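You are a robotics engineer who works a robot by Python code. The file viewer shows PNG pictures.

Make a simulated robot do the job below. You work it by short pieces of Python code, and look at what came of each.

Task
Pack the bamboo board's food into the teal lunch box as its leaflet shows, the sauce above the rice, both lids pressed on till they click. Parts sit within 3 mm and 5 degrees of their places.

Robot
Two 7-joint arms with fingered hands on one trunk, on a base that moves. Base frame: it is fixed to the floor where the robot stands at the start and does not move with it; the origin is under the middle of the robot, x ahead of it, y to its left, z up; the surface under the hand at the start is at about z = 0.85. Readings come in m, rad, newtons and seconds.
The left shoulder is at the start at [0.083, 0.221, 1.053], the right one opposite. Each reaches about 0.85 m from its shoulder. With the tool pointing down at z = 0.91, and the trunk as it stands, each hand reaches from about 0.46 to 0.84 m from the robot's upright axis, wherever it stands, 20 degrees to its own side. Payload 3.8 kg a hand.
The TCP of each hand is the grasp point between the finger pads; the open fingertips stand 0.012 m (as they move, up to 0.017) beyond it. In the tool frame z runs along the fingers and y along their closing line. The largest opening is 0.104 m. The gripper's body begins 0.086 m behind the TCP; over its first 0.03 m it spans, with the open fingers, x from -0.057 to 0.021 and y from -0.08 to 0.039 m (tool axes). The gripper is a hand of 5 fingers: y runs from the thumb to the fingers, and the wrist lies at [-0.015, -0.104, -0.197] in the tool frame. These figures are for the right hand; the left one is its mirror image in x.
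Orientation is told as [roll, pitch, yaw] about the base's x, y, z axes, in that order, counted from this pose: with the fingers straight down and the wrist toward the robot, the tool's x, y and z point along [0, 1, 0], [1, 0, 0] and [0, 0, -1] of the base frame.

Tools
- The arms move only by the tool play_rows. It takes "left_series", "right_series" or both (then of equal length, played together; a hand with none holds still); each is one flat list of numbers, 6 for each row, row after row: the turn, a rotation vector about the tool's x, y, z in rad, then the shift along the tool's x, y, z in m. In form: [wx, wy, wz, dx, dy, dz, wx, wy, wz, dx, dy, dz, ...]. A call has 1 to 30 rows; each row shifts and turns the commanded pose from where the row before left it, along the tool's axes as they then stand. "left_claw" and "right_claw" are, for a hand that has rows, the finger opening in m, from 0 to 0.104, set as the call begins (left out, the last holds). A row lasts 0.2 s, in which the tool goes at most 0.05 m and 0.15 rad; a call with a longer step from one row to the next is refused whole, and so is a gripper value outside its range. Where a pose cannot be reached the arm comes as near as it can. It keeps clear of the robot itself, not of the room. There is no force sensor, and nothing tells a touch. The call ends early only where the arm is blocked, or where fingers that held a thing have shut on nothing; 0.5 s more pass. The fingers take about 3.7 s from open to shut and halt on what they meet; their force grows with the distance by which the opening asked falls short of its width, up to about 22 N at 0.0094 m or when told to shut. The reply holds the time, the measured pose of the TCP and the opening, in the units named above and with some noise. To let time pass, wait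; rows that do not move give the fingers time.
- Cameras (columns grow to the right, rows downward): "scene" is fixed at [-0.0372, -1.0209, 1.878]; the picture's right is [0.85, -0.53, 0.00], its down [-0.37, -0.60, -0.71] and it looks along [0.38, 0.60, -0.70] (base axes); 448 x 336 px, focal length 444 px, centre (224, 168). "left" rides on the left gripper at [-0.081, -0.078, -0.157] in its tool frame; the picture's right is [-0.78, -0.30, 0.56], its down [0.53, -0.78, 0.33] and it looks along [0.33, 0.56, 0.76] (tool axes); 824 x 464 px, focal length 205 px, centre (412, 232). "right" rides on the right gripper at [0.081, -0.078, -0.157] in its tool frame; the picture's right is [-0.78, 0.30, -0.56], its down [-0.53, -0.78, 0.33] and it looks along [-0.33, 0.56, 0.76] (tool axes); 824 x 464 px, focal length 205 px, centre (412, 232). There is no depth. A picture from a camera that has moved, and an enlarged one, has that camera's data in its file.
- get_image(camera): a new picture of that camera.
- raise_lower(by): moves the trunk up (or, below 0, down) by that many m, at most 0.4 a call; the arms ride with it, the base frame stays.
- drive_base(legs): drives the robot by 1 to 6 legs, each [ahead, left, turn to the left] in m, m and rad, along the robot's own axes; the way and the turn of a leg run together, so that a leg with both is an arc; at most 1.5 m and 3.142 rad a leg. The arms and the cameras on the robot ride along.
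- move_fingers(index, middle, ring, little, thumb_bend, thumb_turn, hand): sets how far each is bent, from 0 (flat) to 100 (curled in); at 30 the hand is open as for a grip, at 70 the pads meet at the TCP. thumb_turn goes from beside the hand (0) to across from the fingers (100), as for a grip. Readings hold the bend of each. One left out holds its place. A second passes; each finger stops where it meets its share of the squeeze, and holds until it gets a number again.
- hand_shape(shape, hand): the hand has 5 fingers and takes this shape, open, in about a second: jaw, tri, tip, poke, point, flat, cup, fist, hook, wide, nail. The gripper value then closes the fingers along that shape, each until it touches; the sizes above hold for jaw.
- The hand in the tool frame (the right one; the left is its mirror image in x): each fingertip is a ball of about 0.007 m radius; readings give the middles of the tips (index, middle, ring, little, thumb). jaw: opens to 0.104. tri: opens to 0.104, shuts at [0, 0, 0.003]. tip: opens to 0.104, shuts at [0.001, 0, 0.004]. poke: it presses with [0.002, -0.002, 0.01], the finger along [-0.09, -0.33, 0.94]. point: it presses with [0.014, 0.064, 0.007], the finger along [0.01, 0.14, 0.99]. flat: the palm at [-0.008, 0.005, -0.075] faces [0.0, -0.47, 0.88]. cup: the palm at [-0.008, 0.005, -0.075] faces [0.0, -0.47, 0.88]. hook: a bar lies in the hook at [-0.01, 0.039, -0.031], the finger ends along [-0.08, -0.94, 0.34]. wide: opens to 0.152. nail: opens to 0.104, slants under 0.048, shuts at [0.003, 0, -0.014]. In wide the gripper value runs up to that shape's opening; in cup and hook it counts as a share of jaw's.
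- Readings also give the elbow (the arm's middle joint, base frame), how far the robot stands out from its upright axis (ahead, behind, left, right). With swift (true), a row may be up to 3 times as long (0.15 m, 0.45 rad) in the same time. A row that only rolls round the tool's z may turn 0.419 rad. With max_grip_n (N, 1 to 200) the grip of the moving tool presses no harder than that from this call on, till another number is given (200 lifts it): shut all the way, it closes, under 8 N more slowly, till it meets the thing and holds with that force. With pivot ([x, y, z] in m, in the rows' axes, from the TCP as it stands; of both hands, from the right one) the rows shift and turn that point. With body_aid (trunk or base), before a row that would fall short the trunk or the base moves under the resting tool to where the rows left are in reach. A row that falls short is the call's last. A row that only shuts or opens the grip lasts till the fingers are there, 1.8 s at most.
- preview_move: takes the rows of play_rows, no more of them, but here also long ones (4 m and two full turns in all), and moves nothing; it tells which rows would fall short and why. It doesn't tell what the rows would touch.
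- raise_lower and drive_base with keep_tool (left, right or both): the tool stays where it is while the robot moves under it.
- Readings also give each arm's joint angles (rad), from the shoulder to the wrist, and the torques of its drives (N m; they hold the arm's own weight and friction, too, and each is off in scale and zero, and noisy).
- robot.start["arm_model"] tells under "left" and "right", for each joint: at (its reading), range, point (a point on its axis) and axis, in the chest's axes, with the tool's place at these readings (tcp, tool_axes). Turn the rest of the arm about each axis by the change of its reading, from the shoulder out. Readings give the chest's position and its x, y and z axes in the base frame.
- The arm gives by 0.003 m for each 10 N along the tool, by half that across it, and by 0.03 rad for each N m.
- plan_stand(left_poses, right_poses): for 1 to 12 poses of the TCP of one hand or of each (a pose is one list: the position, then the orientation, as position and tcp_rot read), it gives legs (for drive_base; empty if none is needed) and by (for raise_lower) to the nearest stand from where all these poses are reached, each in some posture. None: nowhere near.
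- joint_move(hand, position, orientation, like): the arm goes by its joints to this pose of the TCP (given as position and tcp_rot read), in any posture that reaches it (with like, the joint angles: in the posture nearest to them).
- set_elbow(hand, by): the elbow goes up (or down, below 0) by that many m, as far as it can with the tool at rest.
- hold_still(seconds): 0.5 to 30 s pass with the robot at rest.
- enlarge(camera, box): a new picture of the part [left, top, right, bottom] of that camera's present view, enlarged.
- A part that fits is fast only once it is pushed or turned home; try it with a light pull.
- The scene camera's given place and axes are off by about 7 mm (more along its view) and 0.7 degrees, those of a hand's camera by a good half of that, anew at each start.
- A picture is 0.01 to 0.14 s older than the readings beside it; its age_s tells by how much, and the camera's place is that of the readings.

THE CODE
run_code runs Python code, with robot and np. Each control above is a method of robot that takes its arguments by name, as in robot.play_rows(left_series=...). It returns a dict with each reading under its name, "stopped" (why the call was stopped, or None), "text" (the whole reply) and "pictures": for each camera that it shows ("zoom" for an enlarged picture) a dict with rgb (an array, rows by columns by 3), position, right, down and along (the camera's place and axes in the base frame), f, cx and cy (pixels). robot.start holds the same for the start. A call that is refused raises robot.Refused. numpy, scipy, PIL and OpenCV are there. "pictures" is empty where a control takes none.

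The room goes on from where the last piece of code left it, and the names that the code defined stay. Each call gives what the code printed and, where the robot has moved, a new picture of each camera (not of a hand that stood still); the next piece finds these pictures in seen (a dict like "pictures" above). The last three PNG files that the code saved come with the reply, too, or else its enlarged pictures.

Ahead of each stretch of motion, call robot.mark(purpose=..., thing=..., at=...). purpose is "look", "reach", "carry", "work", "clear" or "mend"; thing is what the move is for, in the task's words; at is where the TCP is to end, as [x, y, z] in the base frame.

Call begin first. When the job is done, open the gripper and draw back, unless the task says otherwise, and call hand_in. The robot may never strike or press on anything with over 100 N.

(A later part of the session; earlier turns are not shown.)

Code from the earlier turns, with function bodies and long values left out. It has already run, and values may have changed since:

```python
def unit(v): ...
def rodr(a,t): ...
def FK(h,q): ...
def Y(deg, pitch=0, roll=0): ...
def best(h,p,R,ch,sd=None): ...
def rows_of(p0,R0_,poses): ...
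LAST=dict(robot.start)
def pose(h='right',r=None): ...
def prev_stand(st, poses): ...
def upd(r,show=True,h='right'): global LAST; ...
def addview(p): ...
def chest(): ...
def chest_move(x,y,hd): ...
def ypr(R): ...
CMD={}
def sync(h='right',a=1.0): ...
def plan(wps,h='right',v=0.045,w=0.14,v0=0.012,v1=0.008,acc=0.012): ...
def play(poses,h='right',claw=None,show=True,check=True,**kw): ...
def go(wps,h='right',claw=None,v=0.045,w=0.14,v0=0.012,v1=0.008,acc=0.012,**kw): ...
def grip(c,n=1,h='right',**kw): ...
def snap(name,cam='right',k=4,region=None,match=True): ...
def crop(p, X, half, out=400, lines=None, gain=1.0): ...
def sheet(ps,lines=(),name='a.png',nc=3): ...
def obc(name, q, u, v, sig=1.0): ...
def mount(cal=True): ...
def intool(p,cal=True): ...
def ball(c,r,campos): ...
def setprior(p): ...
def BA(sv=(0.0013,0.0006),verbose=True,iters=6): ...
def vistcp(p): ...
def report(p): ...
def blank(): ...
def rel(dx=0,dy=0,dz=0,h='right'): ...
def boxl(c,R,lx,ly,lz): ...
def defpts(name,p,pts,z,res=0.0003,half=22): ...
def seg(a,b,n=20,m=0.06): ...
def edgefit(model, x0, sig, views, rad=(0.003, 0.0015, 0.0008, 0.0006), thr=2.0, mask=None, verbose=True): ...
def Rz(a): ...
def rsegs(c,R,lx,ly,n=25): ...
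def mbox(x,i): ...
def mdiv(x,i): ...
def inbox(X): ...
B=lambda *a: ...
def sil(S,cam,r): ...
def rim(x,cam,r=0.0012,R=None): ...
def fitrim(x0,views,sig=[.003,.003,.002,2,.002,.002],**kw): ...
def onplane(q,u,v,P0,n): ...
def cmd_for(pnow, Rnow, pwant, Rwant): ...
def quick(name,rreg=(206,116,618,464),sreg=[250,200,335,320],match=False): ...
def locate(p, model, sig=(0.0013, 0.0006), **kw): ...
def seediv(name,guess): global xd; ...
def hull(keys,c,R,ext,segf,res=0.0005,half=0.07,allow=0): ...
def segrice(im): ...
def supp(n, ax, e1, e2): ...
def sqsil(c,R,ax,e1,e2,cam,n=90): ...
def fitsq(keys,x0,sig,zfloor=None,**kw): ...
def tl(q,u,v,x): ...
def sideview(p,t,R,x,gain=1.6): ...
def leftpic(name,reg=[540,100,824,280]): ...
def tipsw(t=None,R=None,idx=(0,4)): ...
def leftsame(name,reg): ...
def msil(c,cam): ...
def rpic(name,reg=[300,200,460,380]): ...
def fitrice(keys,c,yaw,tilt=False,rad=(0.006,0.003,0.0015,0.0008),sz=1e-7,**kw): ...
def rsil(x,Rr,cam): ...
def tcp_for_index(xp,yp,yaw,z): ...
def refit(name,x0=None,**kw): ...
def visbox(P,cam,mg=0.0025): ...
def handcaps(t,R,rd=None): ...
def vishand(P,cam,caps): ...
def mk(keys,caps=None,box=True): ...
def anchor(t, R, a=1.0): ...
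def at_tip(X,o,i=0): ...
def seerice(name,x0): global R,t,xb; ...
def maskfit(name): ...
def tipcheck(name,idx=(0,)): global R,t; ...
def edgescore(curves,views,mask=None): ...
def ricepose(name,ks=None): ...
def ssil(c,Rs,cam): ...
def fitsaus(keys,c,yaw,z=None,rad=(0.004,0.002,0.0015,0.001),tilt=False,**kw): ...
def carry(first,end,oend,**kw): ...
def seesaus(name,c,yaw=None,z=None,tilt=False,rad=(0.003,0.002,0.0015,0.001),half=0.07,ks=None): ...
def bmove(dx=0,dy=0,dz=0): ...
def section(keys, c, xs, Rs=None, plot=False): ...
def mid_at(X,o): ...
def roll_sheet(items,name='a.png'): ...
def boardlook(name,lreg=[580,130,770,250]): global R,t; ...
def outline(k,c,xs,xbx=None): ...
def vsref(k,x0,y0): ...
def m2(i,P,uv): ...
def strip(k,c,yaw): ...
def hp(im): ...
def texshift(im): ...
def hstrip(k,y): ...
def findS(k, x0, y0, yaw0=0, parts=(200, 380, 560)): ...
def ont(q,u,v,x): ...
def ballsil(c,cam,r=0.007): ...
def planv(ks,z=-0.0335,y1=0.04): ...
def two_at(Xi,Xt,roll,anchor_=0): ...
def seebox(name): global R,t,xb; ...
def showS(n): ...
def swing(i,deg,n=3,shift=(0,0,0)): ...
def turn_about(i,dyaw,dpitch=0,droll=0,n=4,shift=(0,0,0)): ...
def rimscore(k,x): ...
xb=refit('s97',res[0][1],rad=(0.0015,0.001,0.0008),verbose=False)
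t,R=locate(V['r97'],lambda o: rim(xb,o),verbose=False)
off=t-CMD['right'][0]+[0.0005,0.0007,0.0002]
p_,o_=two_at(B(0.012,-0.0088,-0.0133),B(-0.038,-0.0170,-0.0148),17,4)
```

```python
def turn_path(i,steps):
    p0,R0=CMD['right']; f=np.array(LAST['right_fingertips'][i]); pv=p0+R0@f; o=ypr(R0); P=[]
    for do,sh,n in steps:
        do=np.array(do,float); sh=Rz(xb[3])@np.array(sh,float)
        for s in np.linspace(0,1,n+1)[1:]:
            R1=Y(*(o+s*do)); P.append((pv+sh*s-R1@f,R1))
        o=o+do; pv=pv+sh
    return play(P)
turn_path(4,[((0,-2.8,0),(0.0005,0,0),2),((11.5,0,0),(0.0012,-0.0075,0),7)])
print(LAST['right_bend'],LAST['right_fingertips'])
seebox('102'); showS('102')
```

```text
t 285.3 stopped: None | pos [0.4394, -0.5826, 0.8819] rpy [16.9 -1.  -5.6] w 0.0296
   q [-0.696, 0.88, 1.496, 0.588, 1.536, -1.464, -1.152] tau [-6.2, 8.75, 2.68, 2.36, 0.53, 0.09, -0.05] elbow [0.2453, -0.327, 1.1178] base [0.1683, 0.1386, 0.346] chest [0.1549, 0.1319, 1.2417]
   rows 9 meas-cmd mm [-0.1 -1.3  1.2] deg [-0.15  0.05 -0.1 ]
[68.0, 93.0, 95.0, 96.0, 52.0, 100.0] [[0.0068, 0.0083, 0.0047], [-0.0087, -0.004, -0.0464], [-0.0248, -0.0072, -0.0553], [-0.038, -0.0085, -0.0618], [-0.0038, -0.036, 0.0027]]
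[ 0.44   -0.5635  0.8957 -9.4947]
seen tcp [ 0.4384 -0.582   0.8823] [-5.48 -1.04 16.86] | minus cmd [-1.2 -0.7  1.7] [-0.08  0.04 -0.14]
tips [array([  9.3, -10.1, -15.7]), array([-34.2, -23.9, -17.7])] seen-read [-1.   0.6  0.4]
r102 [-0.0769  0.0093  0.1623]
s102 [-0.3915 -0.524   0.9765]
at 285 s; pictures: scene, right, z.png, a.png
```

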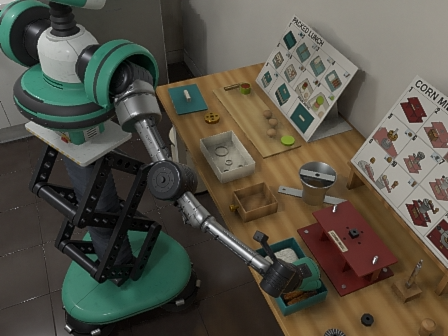

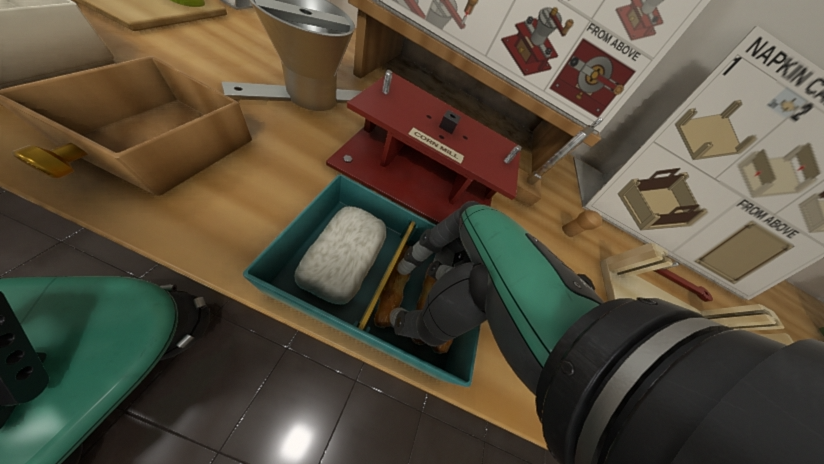

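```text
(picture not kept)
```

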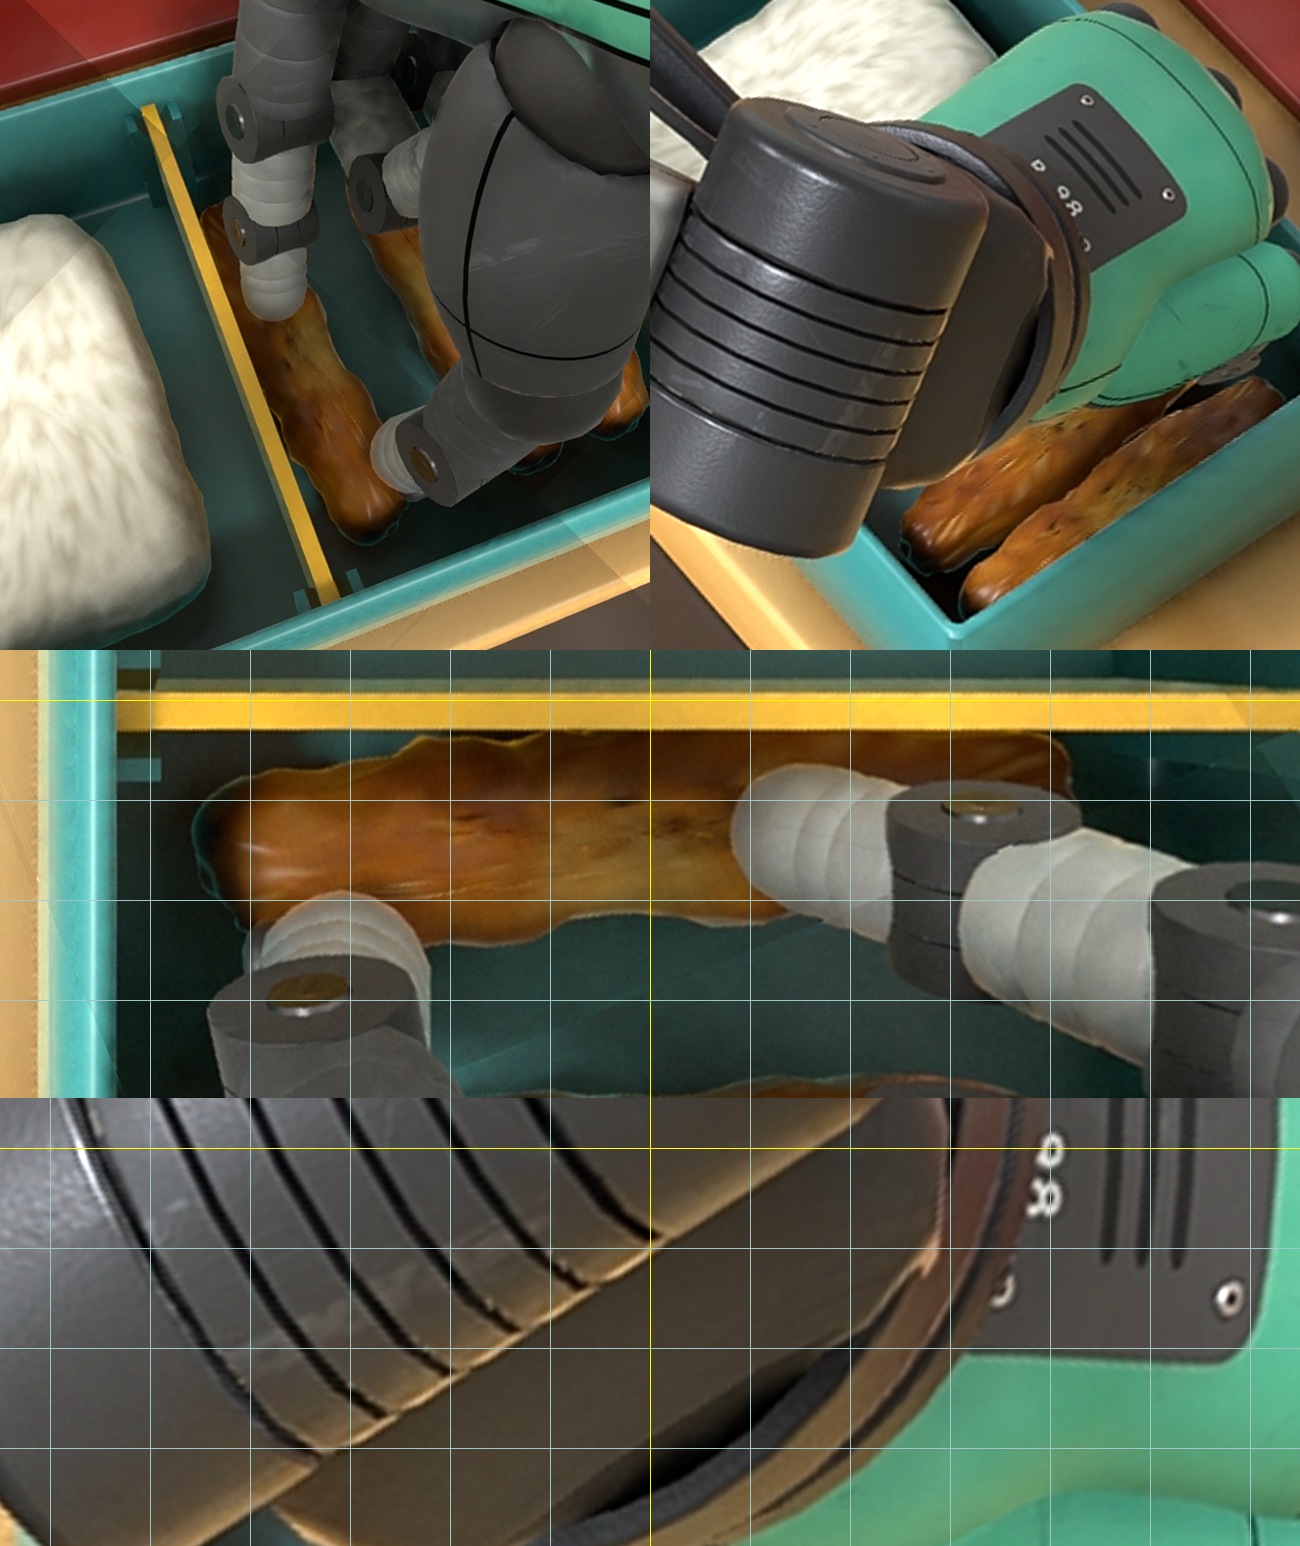

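```python
def handpts(f=None):
    f=np.array(LAST['right_fingertips'] if f is None else f)*1000; i,th=f[0],f[4]
    o=np.interp(th[1],[-58.6,-47,-39,-28.5,-21,-8],[5.6,-1.5,-5,-8.5,-10.5,-13.5]); ip=th+[0,o,-np.sqrt(20.5**2-o*o)]; a=unit(th-ip); bk=np.array([0,-a[2],a[1]])
    o=np.interp(i[1],[8,26,37,46,58],[11,8.5,5.5,2.5,-1]); dip=i+[2,o,-np.sqrt(16.5**2-o*o)]; pip=np.array([i[0]*.5+6,np.interp(i[1],[8,26,37,46,58],[29,38,43,47,52]),-34])
    P=[('thumb',th,7.7),('tnail',th+bk*7+a*1.5,2.5),('tIP',ip,9.3),('tmid',(th+ip)/2,8.6),('tprox',(ip+[3,-42,-50])/2,10),('index',i,6.5),('iDIP',dip,7.5),('imid',(i+dip)/2,7),('imid2',(pip+dip)/2,7.5),('iPIP',pip,8.5),('mPIP',np.array([-9,26,-33.]),8.5),('rPIP',np.array([-28,22,-35.]),8.5),('lPIP',np.array([-46,14,-45.]),8.5)]
    return [(n,p/1000,r/1000) for n,p,r in P]
def boxd(q,lo,hi): return np.linalg.norm(np.maximum(0,np.maximum(np.array(lo)-q,q-np.array(hi))))
SOL={'-x':([-.06,-.09,-.045],[-.057,.09,0]),'+x':([.057,-.09,-.045],[.06,.09,0]),'-y':([-.06,-.09,-.045],[.06,-.087,0]),'div':([-.057,-.00175,-.045],[.057,.00175,-.01]),'post-':([-.057,-.0055,-.045],[-.052,.0055,-.01]),'post+':([.052,-.0055,-.045],[.057,.0055,-.01])}
def clear(P,off=(0,0,0),f=None,lim=0.003):
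    o={}
    for p,Rr in P:
        for n,a,r in handpts(f):
            q=inbox(np.array(p)+off+Rr@a)
            for k,(lo,hi) in SOL.items():
                dd=boxd(q,lo,hi)-r
                if dd<o.get((n,k),lim): o[(n,k)]=dd
    print('clearances mm',{k:round(v*1000,1) for k,v in o.items()}); return min(o.values(),default=1)
off=np.array([-0.0008,-0.0005,0.0009])
fN=np.array(LAST['right_fingertips']); fN[4]=[-0.0065,-0.054,0.002]
oW=(-22,-12,10); pT=B(-0.043,-0.0125,-0.012)-Y(*oW)@fN[4]
P=plan([(bmove(0,-0.001,0.007),None),(pT-off,oW)],v=0.008,w=0.08,v1=0.003,acc=0.004)
clear(P,off); clear(P[-1:],off,fN); print([(inbox(pT+Y(*oW)@a)*1000).round(1) for a in (fN[0],fN[4],LAST['right_fingertips'][4])])
print([[(inbox(a)*1000).round(0)[2] for a in tipsw(p+off,Rr)] for p,Rr in P])
```

```text
clearances mm {('index', 'div'): np.float64(2.6)}
clearances mm {}
[array([ 19.5, -12.5,   0.6]), array([-43. , -12.5, -12. ]), array([-25.2, -13.6,  -8.5])]
[[np.float64(-10.0), np.float64(-12.0)], [np.float64(-4.0), np.float64(-7.0)], [np.float64(-2.0), np.float64(-6.0)], [np.float64(-1.0), np.float64(-6.0)], [np.float64(0.0), np.float64(-7.0)], [np.float64(0.0), np.float64(-8.0)], [np.float64(1.0), np.float64(-8.0)]]
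at 285 s; pictures: none, as the robot has not moved
```

```python
oW=(-23,-11,10); pT=B(-0.043,-0.0122,-0.012)-Y(*oW)@fN[4]
P=plan([(bmove(0,-0.001,0.005),None),(pT-off,oW)],v=0.008,w=0.08,v1=0.003,acc=0.004); clear(P,off)
play(P)
upd(robot.move_fingers(thumb_bend=33,hand='right')); print(LAST['right_bend'],LAST['right_fingertips'])
seebox('103'); showS('103')
```

```text
clearances mm {('index', 'div'): np.float64(2.9)}
t 287.0 stopped: None | pos [0.4445, -0.5849, 0.8968] rpy [  9.9 -11.1 -23. ] w 0.0312
   q [-0.689, 0.492, 1.539, 1.22, 1.464, -1.136, -0.796] tau [-6.88, 7.75, 4.78, 3.01, 0.75, 0.52, 0.04] elbow [0.17, -0.2714, 1.0606] base [0.1682, 0.1386, 0.346] chest [0.1546, 0.1332, 1.241]
   rows 6 meas-cmd mm [-2.5 -2.   0.7] deg [ 0.02 -0.06 -0.15]
t 287.9 stopped: None | pos [0.4443, -0.5851, 0.8969] rpy [  9.7 -11.2 -23. ] w 0.0497
   q [-0.689, 0.49, 1.539, 1.22, 1.464, -1.136, -0.796] tau [-7.64, 8.28, 4.6, 2.86, 0.73, 0.46, -0.03] elbow [0.1659, -0.2709, 1.0573] base [0.1682, 0.1386, 0.346] chest [0.1546, 0.1331, 1.2409]
[68.0, 93.0, 95.0, 96.0, 33.0, 100.0] [[0.006, 0.0082, 0.0038], [-0.0087, -0.004, -0.0464], [-0.0248, -0.0072, -0.0553], [-0.038, -0.0085, -0.0618], [-0.0087, -0.0551, 0.0028]]
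[ 0.44   -0.5636  0.8957 -9.4685]
seen tcp [ 0.4447 -0.5842  0.8973] [-22.98 -11.21   9.83] | minus cmd [-2.3 -1.4  1.1] [ 0.02 -0.21 -0.17]
tips [array([ 17.8, -15.2,   0.5]), array([-45.7, -15. , -13.3])] seen-read [0.4 0.9 0.4]
r103 [-0.0814  0.0581  0.1557]
s103 [-0.3918 -0.5237  0.9765]
at 288 s; pictures: scene, right, z.png, a.png
```

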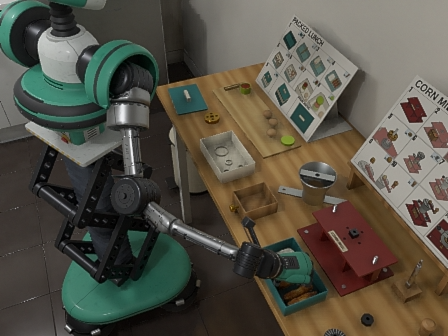

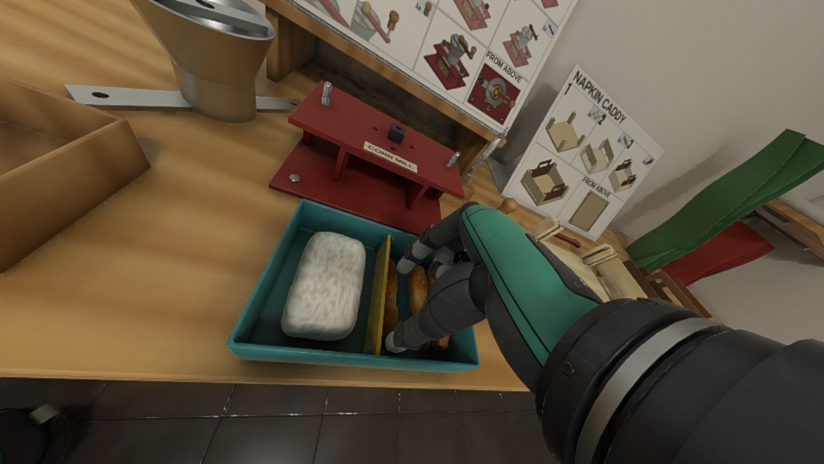

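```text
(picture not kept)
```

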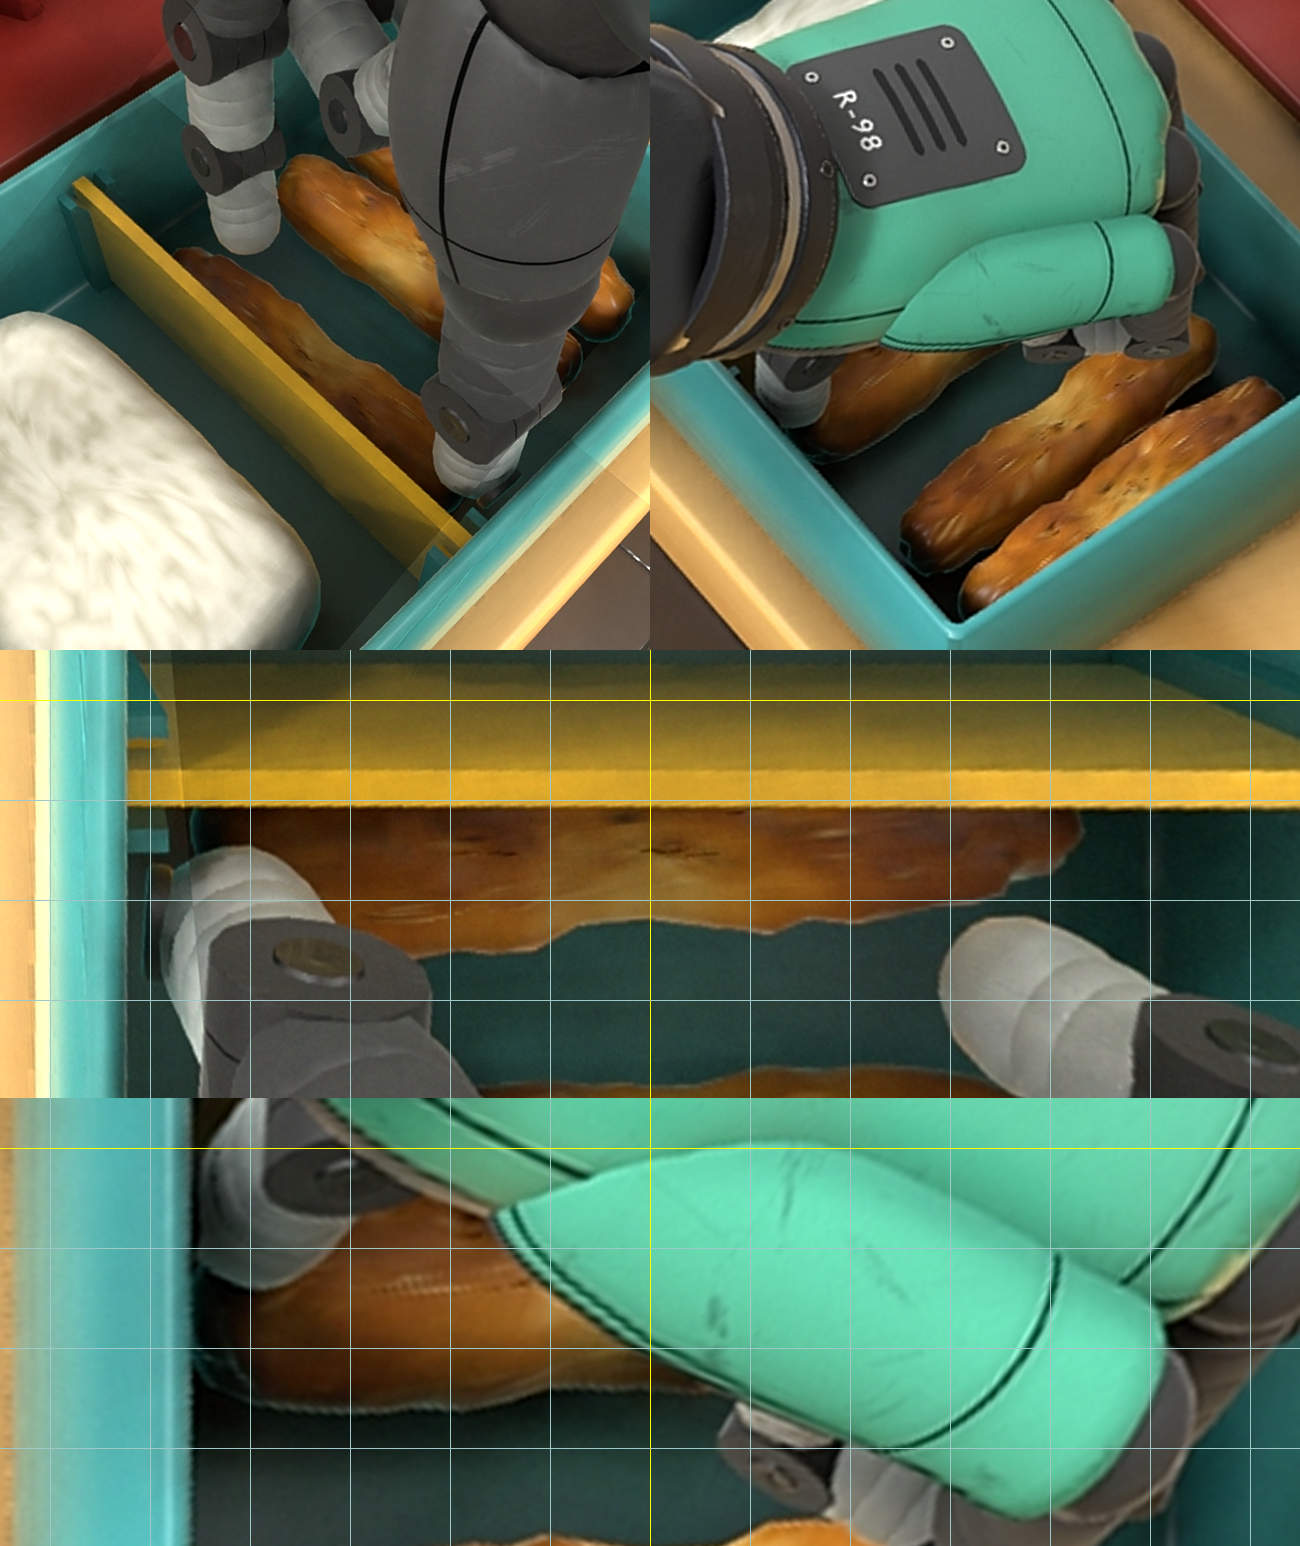

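```python
off=t-CMD['right'][0]+[0.001,0.0006,0]
W=[at_tip(B(*q)-off,oW,4) for q in [(-0.0432,-0.0118,-0.016),(-0.0432,-0.0104,-0.020),(-0.0425,-0.0104,-0.0228),(-0.0395,-0.0107,-0.0245)]]
P=plan(W,v=0.0025); clear(P,off); play(P)
print(LAST['right_bend'],LAST['right_fingertips'])
seebox('104'); showS('104')
```

```text
clearances mm {('thumb', 'div'): np.float64(0.9), ('thumb', 'post-'): np.float64(2.4), ('tnail', 'post-'): np.float64(1.4), ('tmid', 'div'): np.float64(1.7), ('tmid', 'post-'): np.float64(2.0), ('index', 'div'): np.float64(2.4)}
t 289.6 stopped: None | pos [0.4514, -0.5818, 0.8853] rpy [  9.7 -11.1 -23. ] w 0.0482
   q [-0.667, 0.49, 1.515, 1.21, 1.454, -1.115, -0.805] tau [-7.63, 8.49, 4.62, 2.81, 0.82, 0.41, -0.08] elbow [0.1722, -0.2693, 1.0547] base [0.1682, 0.1386, 0.346] chest [0.1546, 0.1332, 1.2409]
   rows 6 meas-cmd mm [-1.4 -1.6  0.5] deg [ 0.02 -0.12 -0.26]
[68.0, 93.0, 95.0, 96.0, 33.0, 100.0] [[0.006, 0.0082, 0.0038], [-0.0087, -0.004, -0.0464], [-0.0248, -0.0072, -0.0553], [-0.038, -0.0085, -0.0618], [-0.0078, -0.0524, 0.0029]]
[ 0.44   -0.5636  0.8957 -9.4543]
seen tcp [ 0.4515 -0.5812  0.8857] [-22.95 -11.2    9.78] | minus cmd [-1.3 -1.   0.9] [ 0.05 -0.2  -0.22]
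tips [array([ 24.1, -11.1, -11.1]), array([-36.7, -10.7, -24.3])] seen-read [0.1 0.6 0.4]
r104 [-0.0751  0.0623  0.144 ]
s104 [-0.392  -0.5236  0.9765]
at 290 s; pictures: scene, right, z.png, a.png
```

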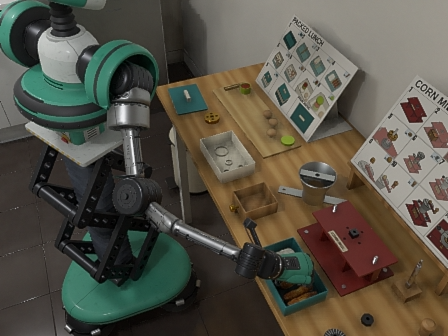

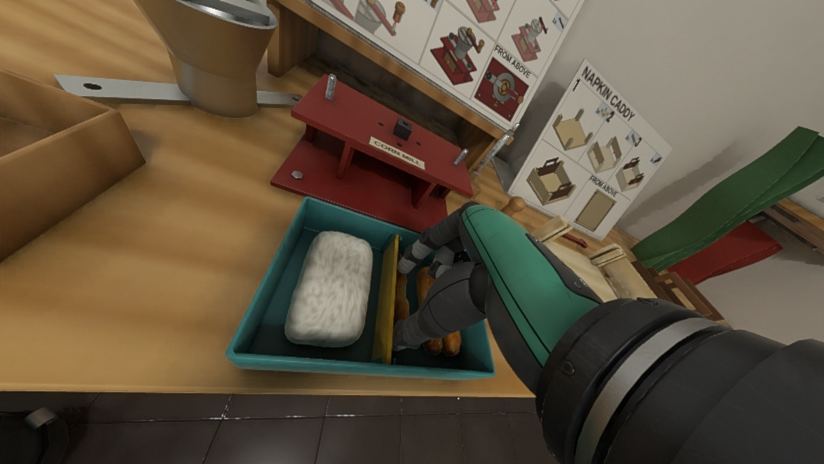

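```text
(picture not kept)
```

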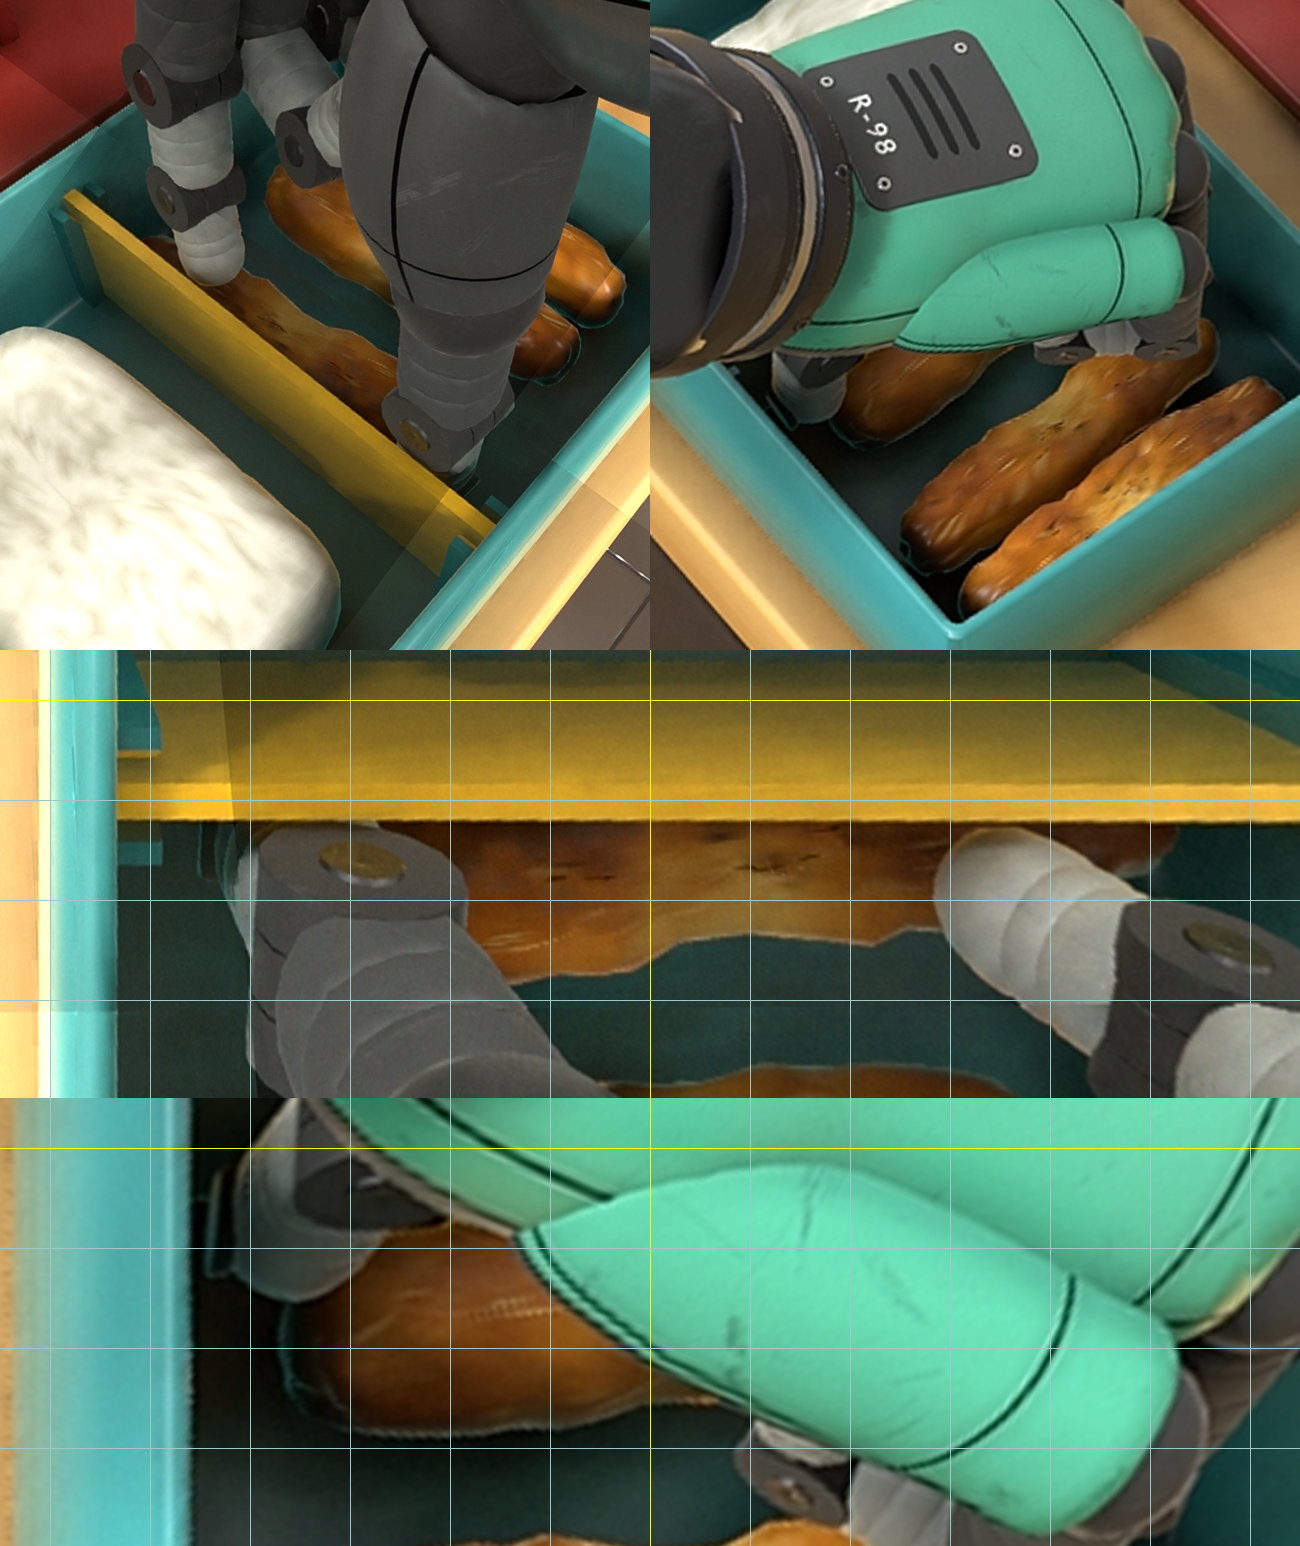

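```python
turn_path(4,[((8.5,0,0),(-0.001,-0.009,0),6)])
print(LAST['right_bend'],LAST['right_fingertips'])
seebox('105'); showS('105')
```

```text
t 291.1 stopped: None | pos [0.4505, -0.5826, 0.8862] rpy [  9.8 -11.2 -14.4] w 0.0497
   q [-0.668, 0.576, 1.532, 1.061, 1.534, -1.227, -0.993] tau [-7.47, 8.57, 4.41, 2.92, 0.87, 0.3, -0.04] elbow [0.1903, -0.2863, 1.0677] base [0.1682, 0.1386, 0.346] chest [0.1546, 0.133, 1.241]
   rows 6 meas-cmd mm [-1.2 -1.1  1.4] deg [ 0.06 -0.17 -0.2 ]
[68.0, 93.0, 95.0, 96.0, 34.0, 100.0] [[0.006, 0.0082, 0.0038], [-0.0087, -0.004, -0.0464], [-0.0248, -0.0072, -0.0553], [-0.038, -0.0085, -0.0618], [-0.0081, -0.0542, 0.0021]]
[ 0.4401 -0.5636  0.8957 -9.4637]
seen tcp [ 0.4502 -0.5819  0.8863] [-14.61 -11.26   9.9 ] | minus cmd [-1.6 -0.4  1.5] [-0.11 -0.26 -0.1 ]
tips [array([ 22.1, -10.6, -10.5]), array([-40. , -19.3, -23.4])] seen-read [-0.3  0.7  0.1]
r105 [-0.0869  0.0472  0.1446]
s105 [-0.3919 -0.5237  0.9765]
at 291 s; pictures: scene, right, z.png, a.png
```

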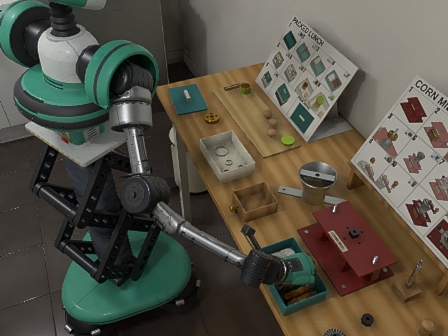

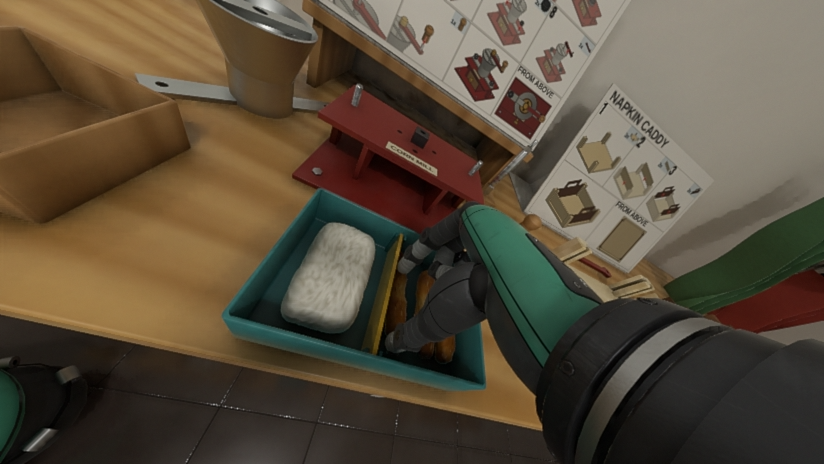

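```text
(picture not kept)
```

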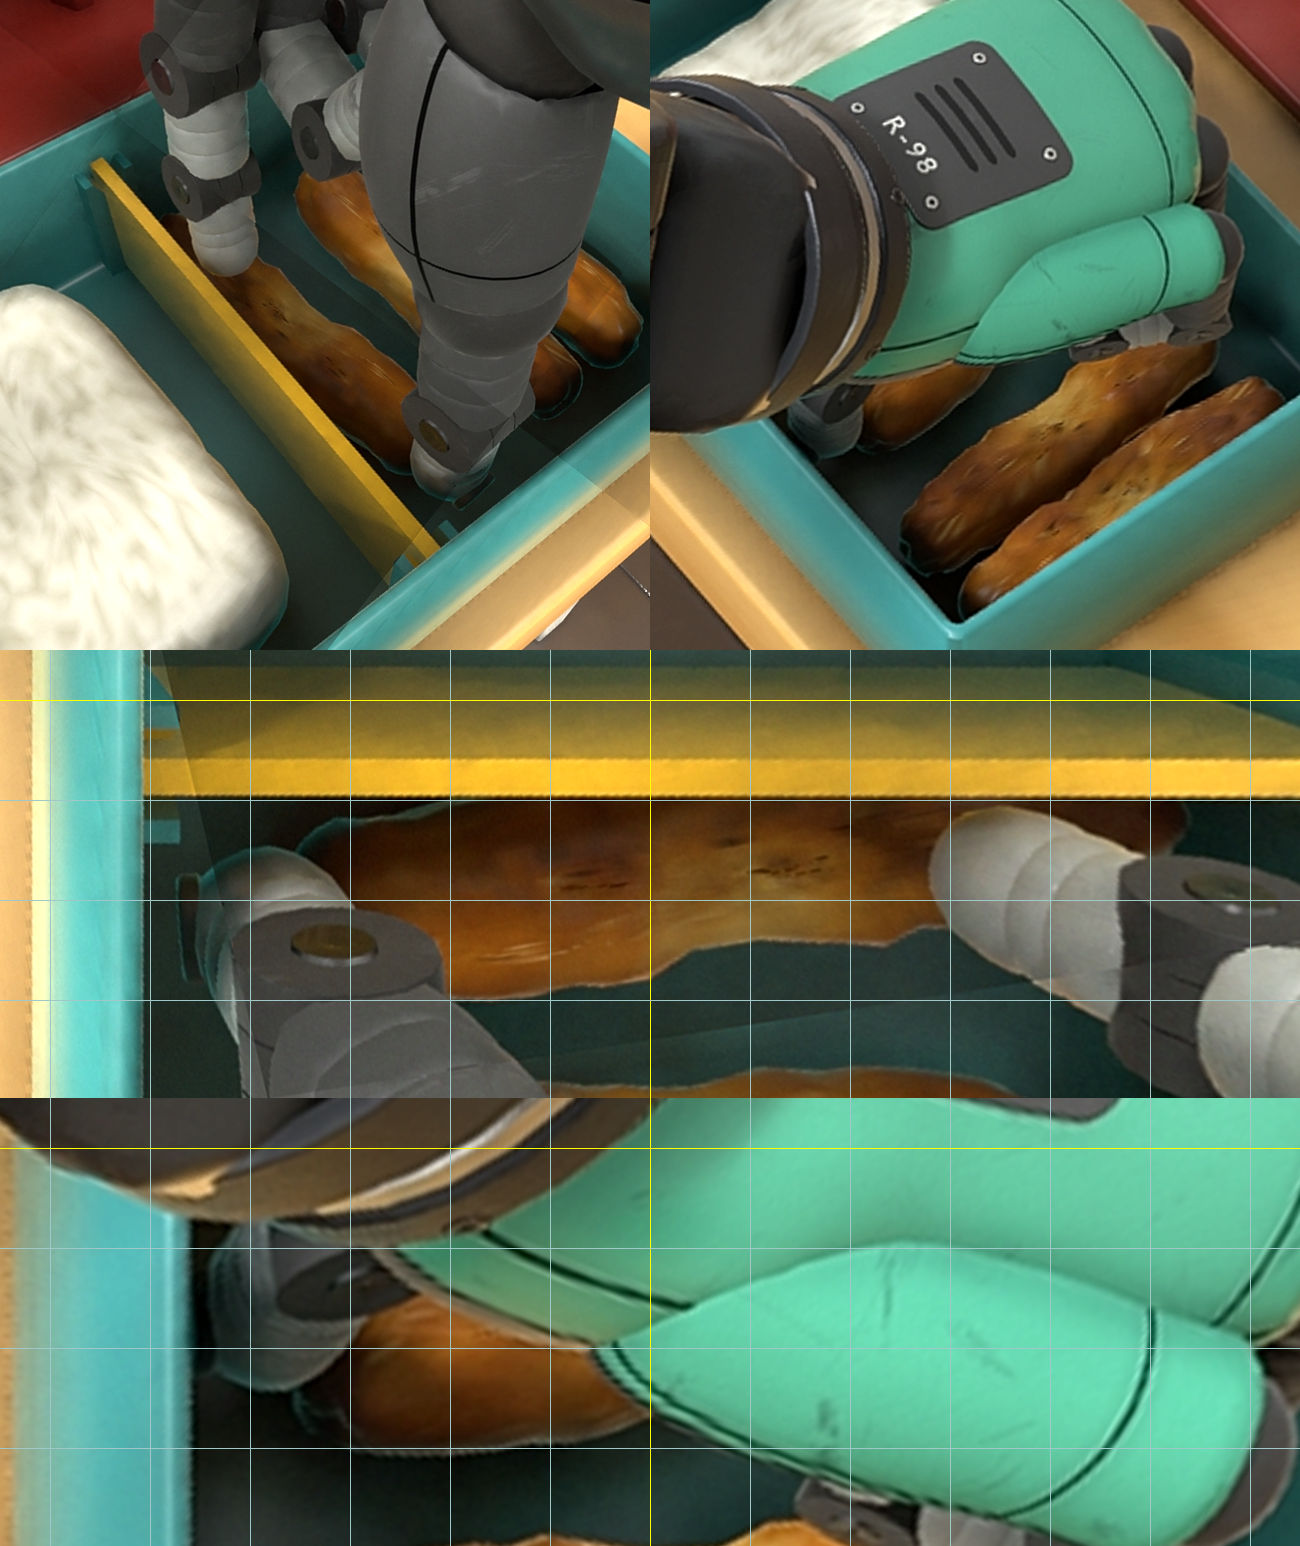

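```python
off=t-CMD['right'][0]+[0.0003,-0.0003,-0.0004]
oW=(-24,-12.5,10)
W=[(bmove(0,0,0.009),None)]+[at_tip(B(*q)-off,oW,4) for q in [(-0.0255,-0.0115,-0.0125),(-0.0235,-0.0102,-0.0155),(-0.0235,-0.0102,-0.0215)]]
P=plan(W,v=0.005,w=0.06,v1=0.0015,acc=0.0015); clear(P,off); print([[(inbox(a)*1000).round(0).tolist() for a in tipsw(p+off,Rr,(4,))] for p,Rr in P])
```

```text
clearances mm {('thumb', 'div'): np.float64(0.7), ('tmid', 'div'): np.float64(1.4)}
[[[-40.0, -20.0, -19.0]], [[-39.0, -19.0, -14.0]], [[-35.0, -17.0, -13.0]], [[-31.0, -14.0, -13.0]], [[-26.0, -12.0, -13.0]], [[-24.0, -10.0, -16.0]], [[-24.0, -10.0, -19.0]], [[-24.0, -10.0, -21.0]]]
at 291 s; pictures: none, as the robot has not moved
```

```python
play(P)
print(LAST['right_bend'],LAST['right_fingertips'])
seebox('106'); showS('106')
```

```text
t 293.1 stopped: None | pos [0.4645, -0.5846, 0.8895] rpy [  9.9 -12.8 -23.8] w 0.0496
   q [-0.642, 0.501, 1.51, 1.211, 1.445, -1.089, -0.791] tau [-7.35, 7.75, 4.09, 2.99, 0.52, 0.45, -0.01] elbow [0.1805, -0.2716, 1.053] base [0.1682, 0.1386, 0.346] chest [0.1545, 0.1335, 1.241]
   rows 8 meas-cmd mm [-2.7 -1.3  1.3] deg [ 0.22 -0.28 -0.09]
[68.0, 93.0, 95.0, 96.0, 34.0, 100.0] [[0.006, 0.0082, 0.0038], [-0.0087, -0.004, -0.0464], [-0.0248, -0.0072, -0.0553], [-0.038, -0.0085, -0.0618], [-0.0081, -0.0542, 0.0021]]
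[ 0.4401 -0.5636  0.8957 -9.4426]
seen tcp [ 0.4653 -0.5839  0.8903] [-23.78 -12.76   9.91] | minus cmd [-1.9 -0.5  2. ] [ 0.22 -0.26 -0.09]
tips [array([ 38.2, -11.6,  -6.3]), array([-24.1, -10.3, -20.8])] seen-read [0.8 0.7 0.8]
r106 [-0.064   0.0639  0.1458]
s106 [-0.3921 -0.5235  0.9765]
at 293 s; pictures: scene, right, z.png, a.png
```

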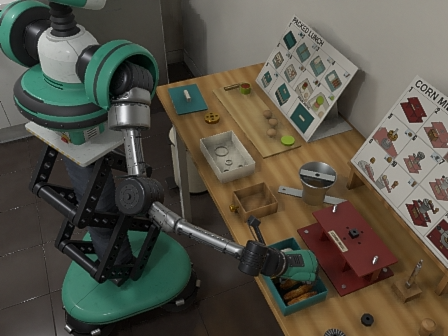

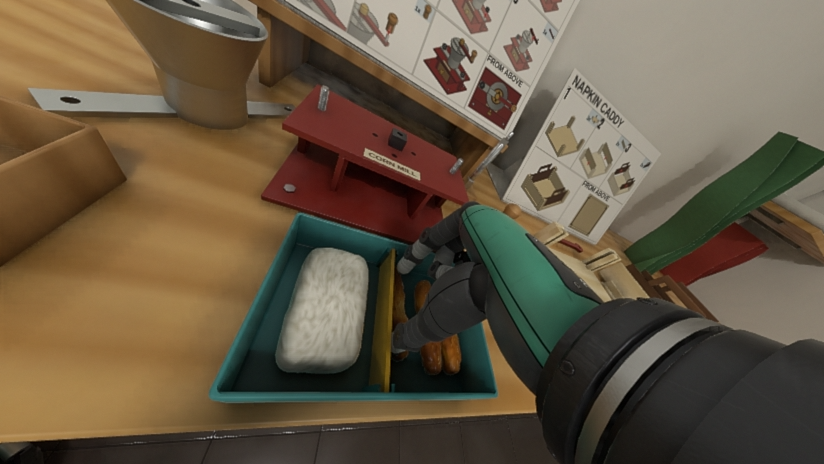

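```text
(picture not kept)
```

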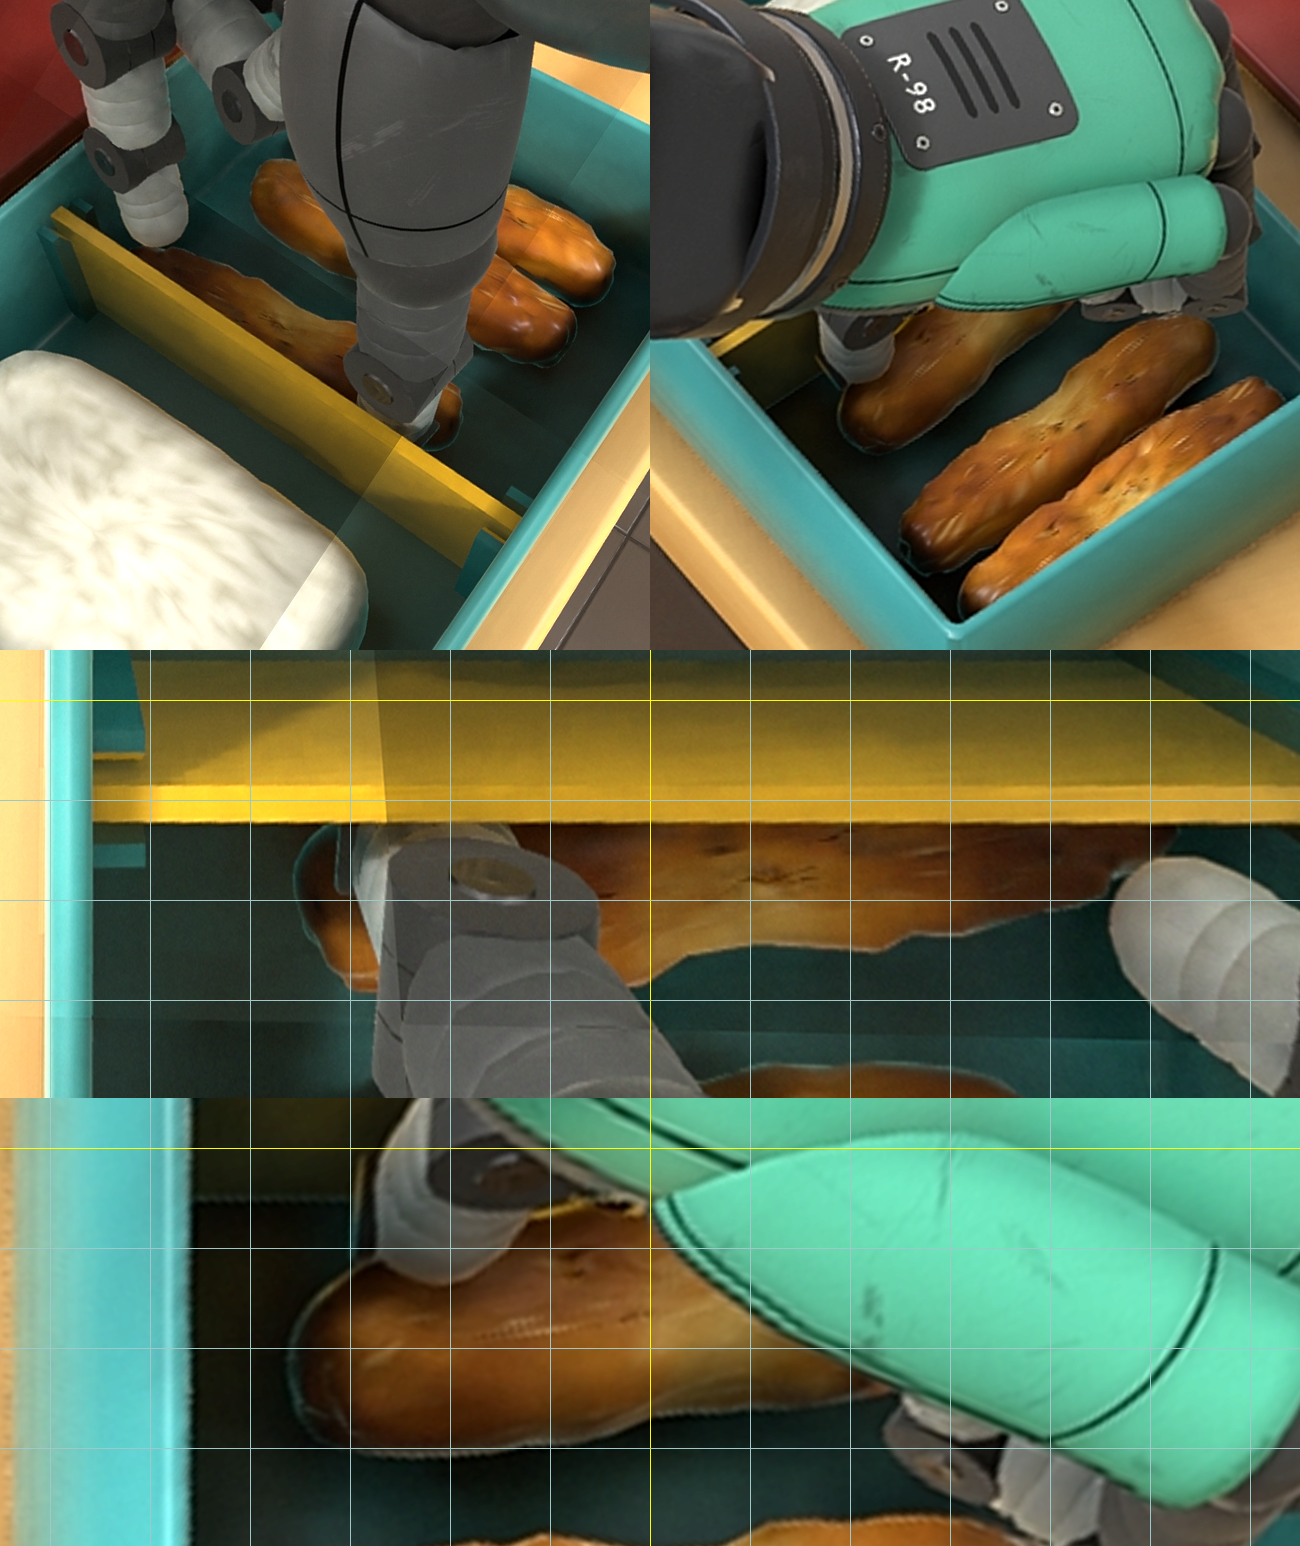

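```python
turn_path(4,[((0,0,0),(-0.0003,-0.0004,-0.0015),1),((3.5,0,0),(-0.0014,-0.004,-0.0003),3)])
print(LAST['right_bend'],LAST['right_fingertips'])
seebox('107'); showS('107')
```

```text
t 294.3 stopped: None | pos [0.4644, -0.5849, 0.8872] rpy [ 10.  -12.7 -20.4] w 0.0496
   q [-0.641, 0.536, 1.517, 1.145, 1.484, -1.134, -0.874] tau [-7.17, 8.74, 4.38, 2.81, 0.84, 0.36, -0.04] elbow [0.1846, -0.2759, 1.0573] base [0.1682, 0.1386, 0.346] chest [0.1546, 0.1331, 1.2409]
   rows 4 meas-cmd mm [-1.2 -0.6  0.8] deg [ 0.1  -0.22 -0.03]
[68.0, 93.0, 95.0, 96.0, 32.0, 100.0] [[0.006, 0.0082, 0.0038], [-0.0087, -0.004, -0.0464], [-0.0248, -0.0072, -0.0553], [-0.038, -0.0085, -0.0618], [-0.0092, -0.0553, 0.0014]]
[ 0.4401 -0.5636  0.8957 -9.4338]
seen tcp [ 0.4644 -0.5845  0.8877] [-20.39 -12.7    9.99] | minus cmd [-1.2 -0.2  1.2] [ 0.11 -0.2  -0.01]
tips [array([ 37.1, -11.8,  -8.9]), array([-26.6, -15.1, -23.1])] seen-read [-0.   0.4  0.5]
r107 [-0.0694  0.0573  0.1434]
s107 [-0.3922 -0.5235  0.9765]
at 294 s; pictures: scene, right, z.png, a.png
```

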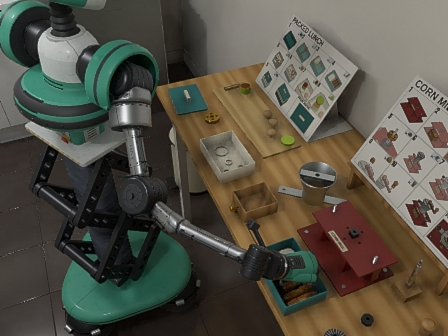

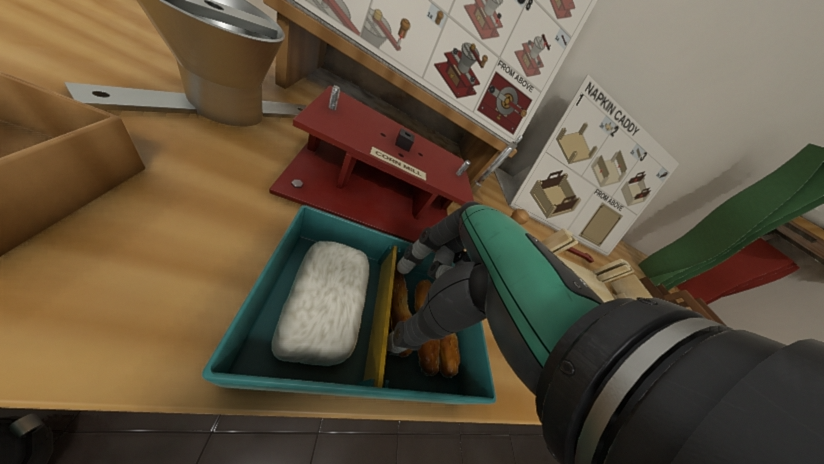

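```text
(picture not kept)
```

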